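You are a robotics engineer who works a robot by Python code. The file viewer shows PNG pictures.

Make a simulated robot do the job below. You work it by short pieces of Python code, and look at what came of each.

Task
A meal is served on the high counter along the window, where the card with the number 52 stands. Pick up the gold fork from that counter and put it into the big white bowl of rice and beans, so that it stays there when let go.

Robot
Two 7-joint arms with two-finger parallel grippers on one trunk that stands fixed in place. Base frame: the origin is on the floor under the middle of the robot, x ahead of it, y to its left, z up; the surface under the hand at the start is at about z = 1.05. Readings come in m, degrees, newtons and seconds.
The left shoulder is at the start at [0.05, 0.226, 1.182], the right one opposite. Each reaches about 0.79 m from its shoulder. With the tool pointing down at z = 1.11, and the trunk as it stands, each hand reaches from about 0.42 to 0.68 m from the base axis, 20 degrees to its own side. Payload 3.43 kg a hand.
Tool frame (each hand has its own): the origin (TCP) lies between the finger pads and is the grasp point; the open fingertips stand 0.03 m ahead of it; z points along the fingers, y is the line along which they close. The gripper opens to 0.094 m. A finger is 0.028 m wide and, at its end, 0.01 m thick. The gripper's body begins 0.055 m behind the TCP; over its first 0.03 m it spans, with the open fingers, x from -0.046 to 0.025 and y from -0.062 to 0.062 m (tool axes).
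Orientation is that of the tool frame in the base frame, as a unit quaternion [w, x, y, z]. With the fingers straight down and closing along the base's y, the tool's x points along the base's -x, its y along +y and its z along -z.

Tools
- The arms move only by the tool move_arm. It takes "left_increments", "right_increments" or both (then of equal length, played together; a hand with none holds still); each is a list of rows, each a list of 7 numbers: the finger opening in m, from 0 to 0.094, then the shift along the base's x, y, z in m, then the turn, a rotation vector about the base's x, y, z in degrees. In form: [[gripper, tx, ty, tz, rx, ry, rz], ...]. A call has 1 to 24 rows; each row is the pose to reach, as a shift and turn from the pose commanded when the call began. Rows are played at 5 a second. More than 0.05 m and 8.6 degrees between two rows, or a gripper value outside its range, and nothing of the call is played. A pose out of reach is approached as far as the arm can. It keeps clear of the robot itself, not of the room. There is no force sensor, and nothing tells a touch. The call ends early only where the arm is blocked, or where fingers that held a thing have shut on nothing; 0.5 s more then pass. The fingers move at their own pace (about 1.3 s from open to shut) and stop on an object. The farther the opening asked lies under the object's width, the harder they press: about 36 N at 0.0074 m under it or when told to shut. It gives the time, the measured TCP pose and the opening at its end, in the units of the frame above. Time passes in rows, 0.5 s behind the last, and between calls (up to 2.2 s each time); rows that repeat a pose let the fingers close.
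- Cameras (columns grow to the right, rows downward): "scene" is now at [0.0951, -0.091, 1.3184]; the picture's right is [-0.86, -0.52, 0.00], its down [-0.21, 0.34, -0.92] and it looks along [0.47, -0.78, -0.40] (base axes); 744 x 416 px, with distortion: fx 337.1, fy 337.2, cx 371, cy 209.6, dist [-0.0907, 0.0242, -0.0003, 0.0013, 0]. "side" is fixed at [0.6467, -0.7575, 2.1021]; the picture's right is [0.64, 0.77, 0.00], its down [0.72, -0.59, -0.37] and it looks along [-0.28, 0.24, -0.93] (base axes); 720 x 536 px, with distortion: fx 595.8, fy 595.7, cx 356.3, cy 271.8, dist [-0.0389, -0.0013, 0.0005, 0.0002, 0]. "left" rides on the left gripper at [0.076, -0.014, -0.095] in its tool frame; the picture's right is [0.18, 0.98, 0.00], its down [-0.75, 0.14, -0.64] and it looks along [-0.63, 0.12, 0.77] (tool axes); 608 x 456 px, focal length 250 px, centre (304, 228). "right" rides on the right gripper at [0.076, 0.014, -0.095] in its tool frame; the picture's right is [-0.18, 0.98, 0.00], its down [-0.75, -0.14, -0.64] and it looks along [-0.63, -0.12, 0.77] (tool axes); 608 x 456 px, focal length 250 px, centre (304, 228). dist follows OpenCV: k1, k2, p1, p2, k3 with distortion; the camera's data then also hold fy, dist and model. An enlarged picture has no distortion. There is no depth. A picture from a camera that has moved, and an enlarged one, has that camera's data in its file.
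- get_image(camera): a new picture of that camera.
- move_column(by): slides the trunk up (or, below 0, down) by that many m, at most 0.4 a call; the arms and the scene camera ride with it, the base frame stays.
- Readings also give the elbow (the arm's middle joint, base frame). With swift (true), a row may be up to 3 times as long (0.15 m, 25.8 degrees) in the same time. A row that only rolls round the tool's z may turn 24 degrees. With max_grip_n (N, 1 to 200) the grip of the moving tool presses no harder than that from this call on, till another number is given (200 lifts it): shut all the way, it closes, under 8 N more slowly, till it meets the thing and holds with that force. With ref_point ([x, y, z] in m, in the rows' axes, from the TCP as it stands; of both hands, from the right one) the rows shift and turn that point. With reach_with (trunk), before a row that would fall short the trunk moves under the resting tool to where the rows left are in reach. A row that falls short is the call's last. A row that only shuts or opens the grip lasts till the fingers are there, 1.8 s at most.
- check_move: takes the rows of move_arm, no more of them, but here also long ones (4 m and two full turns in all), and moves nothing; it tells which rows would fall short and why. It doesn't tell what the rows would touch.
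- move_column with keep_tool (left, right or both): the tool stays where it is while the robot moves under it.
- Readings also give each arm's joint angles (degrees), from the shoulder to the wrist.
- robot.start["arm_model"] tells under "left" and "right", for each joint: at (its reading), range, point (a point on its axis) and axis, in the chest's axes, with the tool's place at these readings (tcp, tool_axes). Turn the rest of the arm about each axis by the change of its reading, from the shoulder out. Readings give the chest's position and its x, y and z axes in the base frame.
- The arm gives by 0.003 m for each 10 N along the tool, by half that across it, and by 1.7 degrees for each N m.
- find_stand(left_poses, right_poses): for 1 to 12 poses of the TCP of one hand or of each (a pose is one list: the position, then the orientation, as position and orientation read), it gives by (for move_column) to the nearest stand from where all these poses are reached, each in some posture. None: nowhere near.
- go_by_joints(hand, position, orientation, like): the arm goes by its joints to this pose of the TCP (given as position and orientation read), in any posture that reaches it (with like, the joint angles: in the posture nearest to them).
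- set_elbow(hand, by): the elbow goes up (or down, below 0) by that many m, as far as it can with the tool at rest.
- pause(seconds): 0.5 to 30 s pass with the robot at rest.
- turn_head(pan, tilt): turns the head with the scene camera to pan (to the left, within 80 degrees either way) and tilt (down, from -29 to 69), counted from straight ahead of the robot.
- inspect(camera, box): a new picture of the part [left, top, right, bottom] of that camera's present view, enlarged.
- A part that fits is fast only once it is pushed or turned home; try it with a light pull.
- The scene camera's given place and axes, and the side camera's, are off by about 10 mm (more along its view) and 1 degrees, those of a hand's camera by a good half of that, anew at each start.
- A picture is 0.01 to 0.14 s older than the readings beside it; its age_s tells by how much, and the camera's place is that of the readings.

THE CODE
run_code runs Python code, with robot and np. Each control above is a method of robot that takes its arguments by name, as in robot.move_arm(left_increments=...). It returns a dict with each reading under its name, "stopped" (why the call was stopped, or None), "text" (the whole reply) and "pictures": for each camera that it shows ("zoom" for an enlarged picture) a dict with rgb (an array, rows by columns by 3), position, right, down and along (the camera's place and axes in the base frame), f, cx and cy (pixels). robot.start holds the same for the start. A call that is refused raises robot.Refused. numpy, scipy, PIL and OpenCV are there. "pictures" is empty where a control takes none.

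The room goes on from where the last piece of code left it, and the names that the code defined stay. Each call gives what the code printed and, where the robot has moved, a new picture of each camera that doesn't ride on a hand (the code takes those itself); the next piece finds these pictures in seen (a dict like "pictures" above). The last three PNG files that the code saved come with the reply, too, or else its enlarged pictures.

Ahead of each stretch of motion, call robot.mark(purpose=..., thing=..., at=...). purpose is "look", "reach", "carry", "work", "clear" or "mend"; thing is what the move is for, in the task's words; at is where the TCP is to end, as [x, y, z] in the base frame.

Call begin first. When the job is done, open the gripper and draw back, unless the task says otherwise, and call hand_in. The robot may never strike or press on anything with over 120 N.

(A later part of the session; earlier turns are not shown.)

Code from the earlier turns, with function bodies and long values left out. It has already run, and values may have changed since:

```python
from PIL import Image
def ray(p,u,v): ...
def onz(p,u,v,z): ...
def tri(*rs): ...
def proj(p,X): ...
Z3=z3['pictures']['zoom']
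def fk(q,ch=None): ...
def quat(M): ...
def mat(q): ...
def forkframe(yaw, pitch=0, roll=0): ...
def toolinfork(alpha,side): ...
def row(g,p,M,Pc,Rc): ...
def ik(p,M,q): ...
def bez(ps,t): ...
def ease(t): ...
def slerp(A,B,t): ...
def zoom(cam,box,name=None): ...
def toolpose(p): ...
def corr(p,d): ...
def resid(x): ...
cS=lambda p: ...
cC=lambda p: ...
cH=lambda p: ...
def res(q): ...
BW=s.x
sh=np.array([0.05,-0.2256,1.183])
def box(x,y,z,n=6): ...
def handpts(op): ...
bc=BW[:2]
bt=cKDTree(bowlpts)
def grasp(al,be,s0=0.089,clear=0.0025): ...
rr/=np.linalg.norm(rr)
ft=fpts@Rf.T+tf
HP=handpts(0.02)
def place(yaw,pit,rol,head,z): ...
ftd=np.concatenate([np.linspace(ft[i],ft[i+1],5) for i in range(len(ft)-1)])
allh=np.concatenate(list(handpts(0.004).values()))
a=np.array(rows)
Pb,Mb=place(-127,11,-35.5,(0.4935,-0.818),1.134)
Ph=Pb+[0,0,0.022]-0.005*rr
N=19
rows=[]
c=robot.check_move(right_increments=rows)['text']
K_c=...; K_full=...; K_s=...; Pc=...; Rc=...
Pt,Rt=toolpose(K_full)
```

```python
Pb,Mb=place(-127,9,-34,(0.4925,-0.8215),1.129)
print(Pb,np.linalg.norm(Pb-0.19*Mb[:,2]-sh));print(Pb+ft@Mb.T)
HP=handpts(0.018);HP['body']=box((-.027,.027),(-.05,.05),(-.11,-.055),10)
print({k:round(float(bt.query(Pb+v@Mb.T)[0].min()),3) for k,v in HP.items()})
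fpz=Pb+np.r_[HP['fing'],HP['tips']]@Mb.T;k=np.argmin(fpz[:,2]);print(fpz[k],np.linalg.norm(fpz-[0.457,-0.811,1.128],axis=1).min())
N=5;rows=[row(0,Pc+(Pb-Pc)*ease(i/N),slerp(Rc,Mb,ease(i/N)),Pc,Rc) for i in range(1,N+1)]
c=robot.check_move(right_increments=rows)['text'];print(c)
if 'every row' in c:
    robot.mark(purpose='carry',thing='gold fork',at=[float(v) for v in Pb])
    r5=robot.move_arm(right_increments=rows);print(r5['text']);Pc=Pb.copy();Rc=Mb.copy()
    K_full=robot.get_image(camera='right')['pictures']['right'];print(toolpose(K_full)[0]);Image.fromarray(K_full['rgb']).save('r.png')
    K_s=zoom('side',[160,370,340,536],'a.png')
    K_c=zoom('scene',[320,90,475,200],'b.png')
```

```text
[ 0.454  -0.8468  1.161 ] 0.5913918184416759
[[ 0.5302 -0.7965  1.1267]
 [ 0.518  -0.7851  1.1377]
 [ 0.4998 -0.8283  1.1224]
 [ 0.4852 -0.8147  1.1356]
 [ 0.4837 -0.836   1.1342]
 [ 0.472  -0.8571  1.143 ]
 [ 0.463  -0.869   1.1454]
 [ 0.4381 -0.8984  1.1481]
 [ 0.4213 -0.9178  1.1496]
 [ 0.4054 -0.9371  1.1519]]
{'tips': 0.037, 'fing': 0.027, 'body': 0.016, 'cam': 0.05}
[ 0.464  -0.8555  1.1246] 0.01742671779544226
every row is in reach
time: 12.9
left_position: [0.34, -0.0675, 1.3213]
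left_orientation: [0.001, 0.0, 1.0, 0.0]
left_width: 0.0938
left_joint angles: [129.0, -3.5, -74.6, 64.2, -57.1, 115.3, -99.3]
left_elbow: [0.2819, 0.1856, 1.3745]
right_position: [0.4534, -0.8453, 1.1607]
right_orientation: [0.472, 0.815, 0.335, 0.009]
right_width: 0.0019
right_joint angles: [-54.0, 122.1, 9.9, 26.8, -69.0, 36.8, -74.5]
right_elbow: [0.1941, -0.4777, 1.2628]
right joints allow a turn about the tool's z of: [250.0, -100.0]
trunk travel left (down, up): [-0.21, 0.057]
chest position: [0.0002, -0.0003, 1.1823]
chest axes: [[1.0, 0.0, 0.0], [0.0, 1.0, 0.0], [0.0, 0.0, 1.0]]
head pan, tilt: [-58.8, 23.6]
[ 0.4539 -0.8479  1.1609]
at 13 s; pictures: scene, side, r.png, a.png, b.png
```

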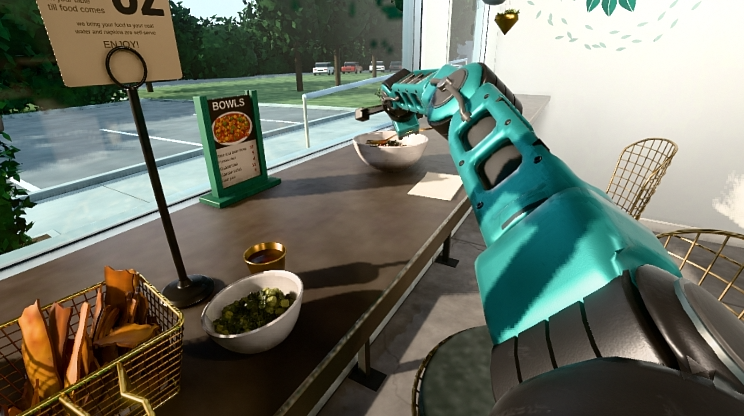

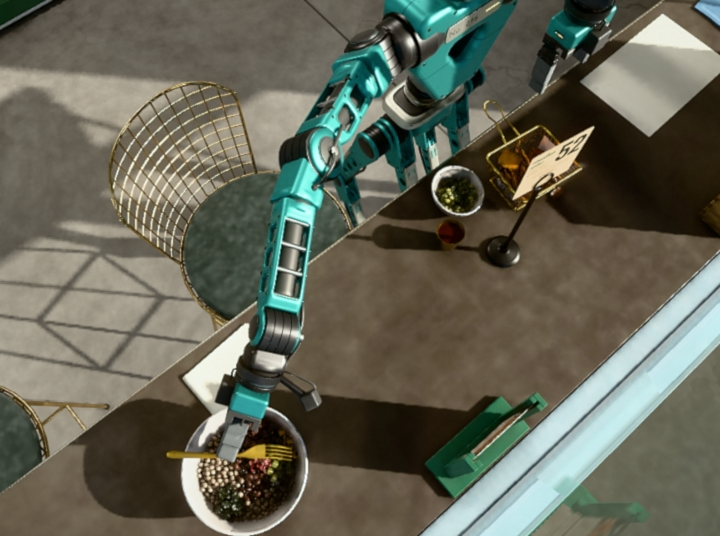

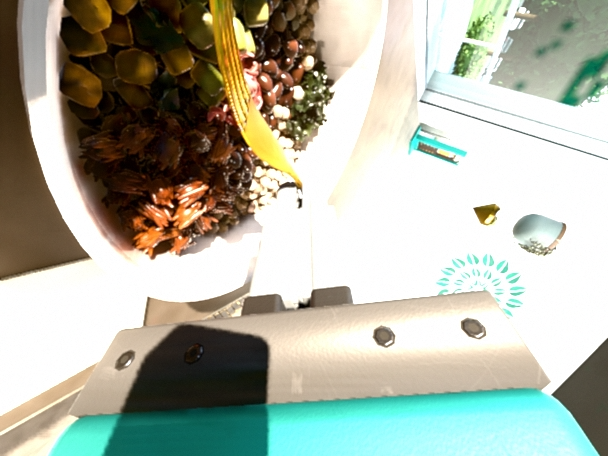

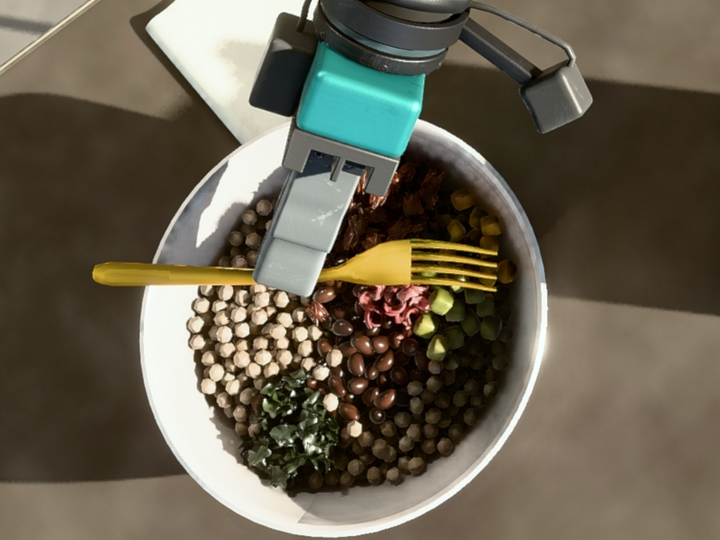

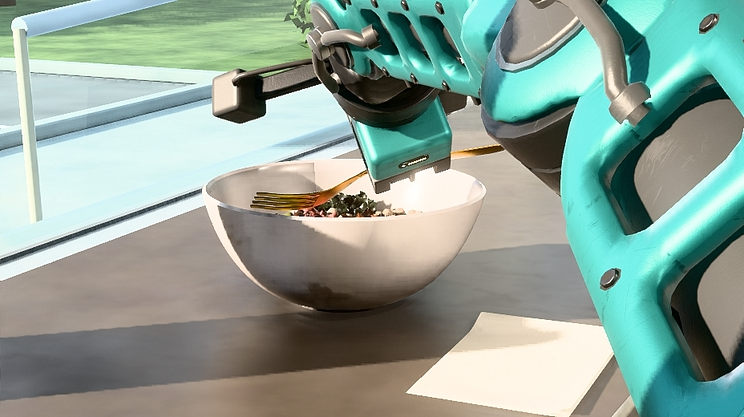

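```python
robot.mark(purpose='clear',thing='gold fork',at=[float(v) for v in Pb])
r6=robot.move_arm(right_increments=[[0.02,0,0,0,0,0,0]]);print(r6['text'])
K_full=robot.get_image(camera='right')['pictures']['right'];Image.fromarray(K_full['rgb']).save('r.png')
K_s=zoom('side',[160,370,340,536],'a.png')
K_c=zoom('scene',[320,90,475,200],'b.png')
```

```text
time: 13.5
left_position: [0.3399, -0.0675, 1.3213]
left_orientation: [0.001, 0.0, 1.0, 0.0]
left_width: 0.0938
left_joint angles: [129.0, -3.5, -74.6, 64.2, -57.1, 115.2, -99.3]
left_elbow: [0.2819, 0.1856, 1.3745]
right_position: [0.4535, -0.8454, 1.1603]
right_orientation: [0.473, 0.817, 0.33, 0.007]
right_width: 0.0198
right_joint angles: [-54.7, 122.4, 10.0, 26.3, -68.8, 37.0, -74.1]
right_elbow: [0.1958, -0.4803, 1.2625]
right joints allow a turn about the tool's z of: [250.0, -100.0]
trunk travel left (down, up): [-0.21, 0.057]
chest position: [0.0001, -0.0003, 1.1823]
chest axes: [[1.0, 0.0, 0.0001], [0.0, 1.0, 0.0], [-0.0001, 0.0, 1.0]]
head pan, tilt: [-58.8, 23.6]
at 14 s; pictures: scene, side, r.png, a.png, b.png
```

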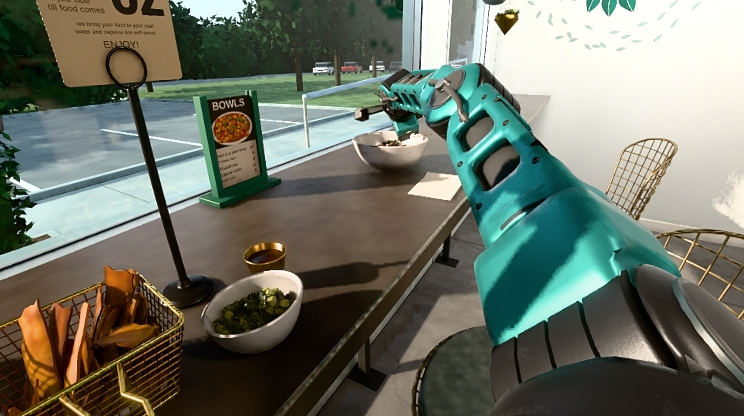

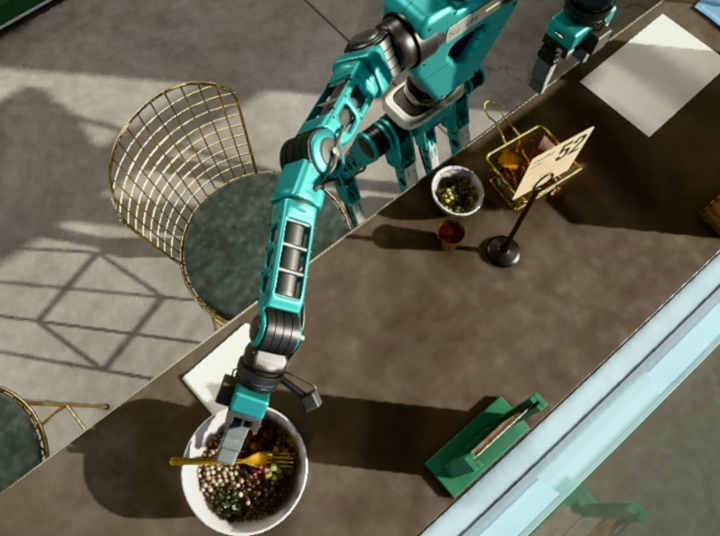

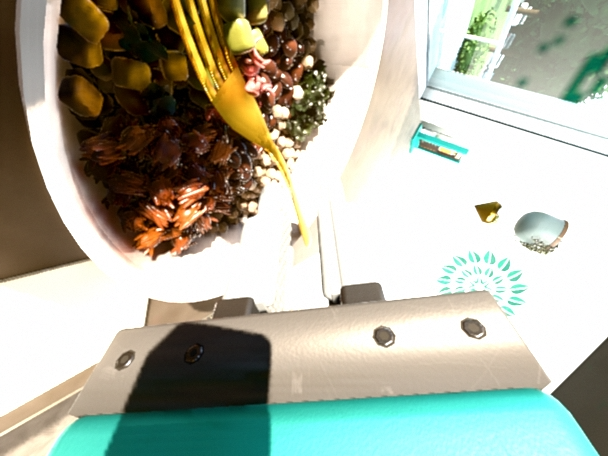

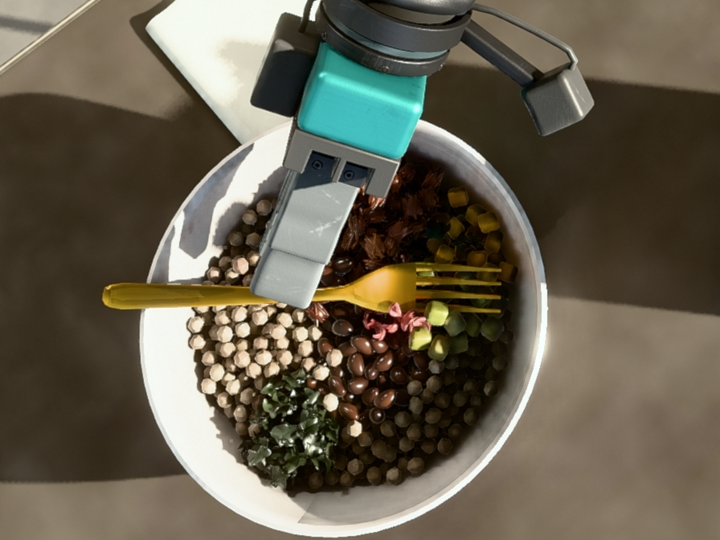

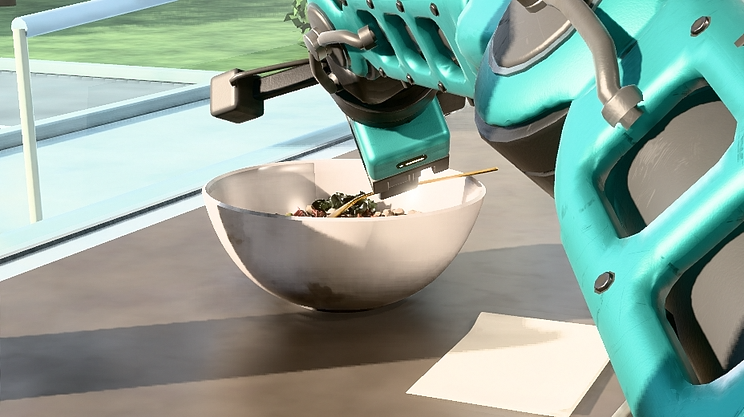

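```python
Pe=Pc-0.16*Rc[:,2]+[-0.02,0,0.025];print(Pe)
N=10;rows=[]
for i in range(1,N+1):
    t=ease(i/N);p=bez([Pc,Pc-0.08*Rc[:,2],Pe],t)
    rows.append(row(0.02+0.07*np.clip((i-4)/6,0,1),p,Rc,Pc,Rc))
c=robot.check_move(right_increments=rows)['text'];print(c)
if 'every row' in c:
    robot.mark(purpose='clear',thing='gold fork',at=[float(v) for v in Pe])
    r7=robot.move_arm(right_increments=rows);print(r7['text']);Pc=Pe.copy()
    E_full=robot.get_image(camera='right')['pictures']['right'];Image.fromarray(E_full['rgb']).save('r.png')
    E_s=zoom('side',[160,370,340,536],'a.png')
    E_c=zoom('scene',[320,90,475,200],'b.png')
```

```text
[ 0.3817 -0.724   1.2743]
every row is in reach
time: 17.0
left_position: [0.3403, -0.0672, 1.3212]
left_orientation: [0.001, 0.0, 1.0, 0.0]
left_width: 0.0938
left_joint angles: [128.9, -3.4, -74.6, 64.3, -57.1, 115.2, -99.2]
left_elbow: [0.2816, 0.1874, 1.374]
right_position: [0.3799, -0.7229, 1.2758]
right_orientation: [0.475, 0.815, 0.333, 0.01]
right_width: 0.0902
right_joint angles: [5.0, 133.5, -22.2, 80.2, -93.9, 50.6, -46.5]
right_elbow: [0.0517, -0.4495, 1.3868]
right joints allow a turn about the tool's z of: [220.0, -120.0]
trunk travel left (down, up): [-0.21, 0.057]
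chest position: [0.0003, -0.0002, 1.1828]
chest axes: [[1.0, 0.0, -0.0002], [0.0, 1.0, -0.0001], [0.0002, 0.0001, 1.0]]
head pan, tilt: [-58.8, 23.6]
at 17 s; pictures: scene, side, r.png, a.png, b.png
```

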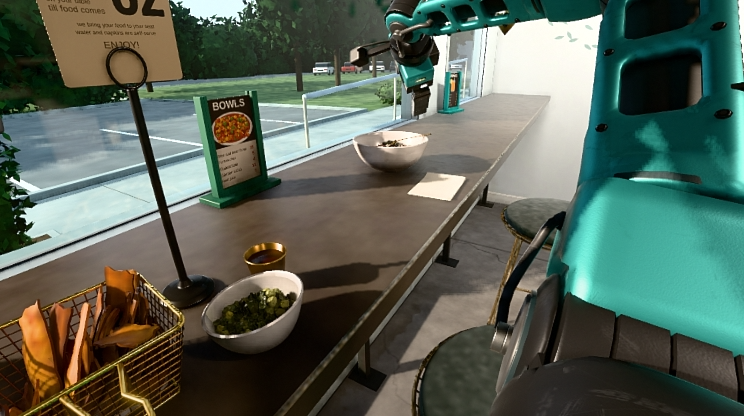

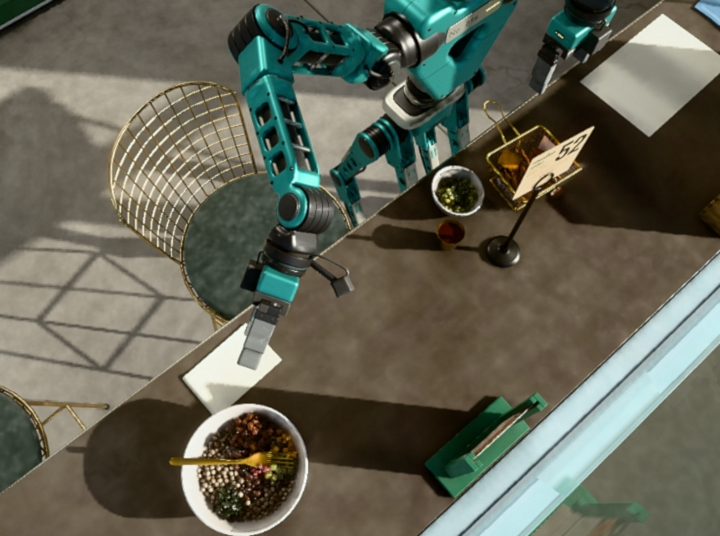

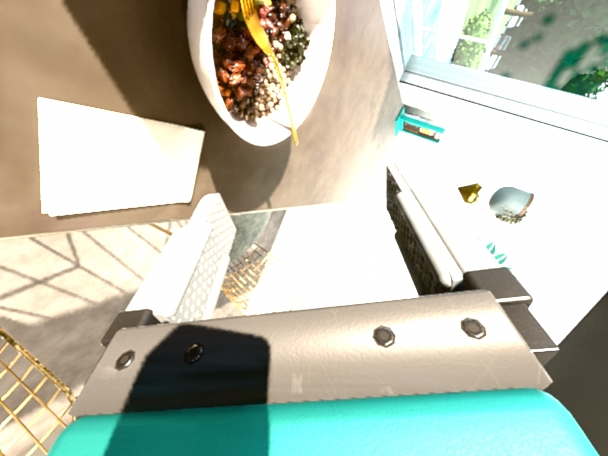

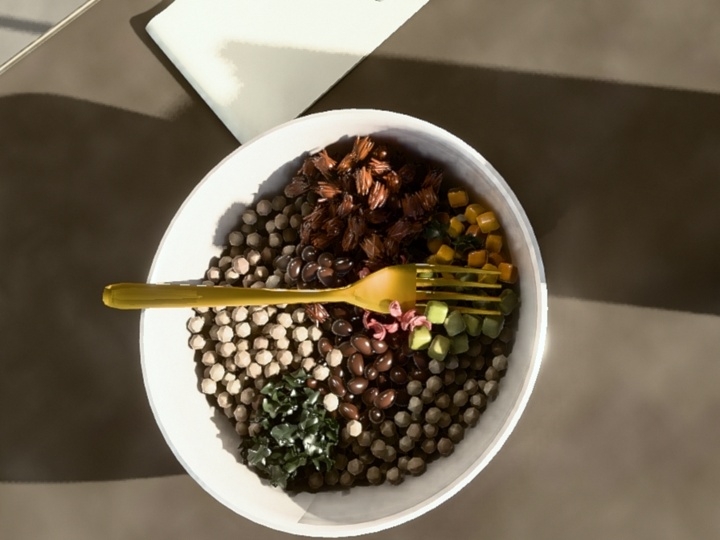

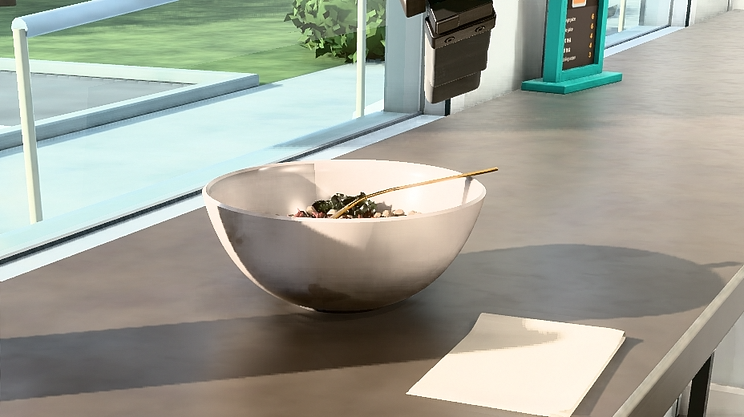

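Request:
hand_in()

```text
Handed in.
```

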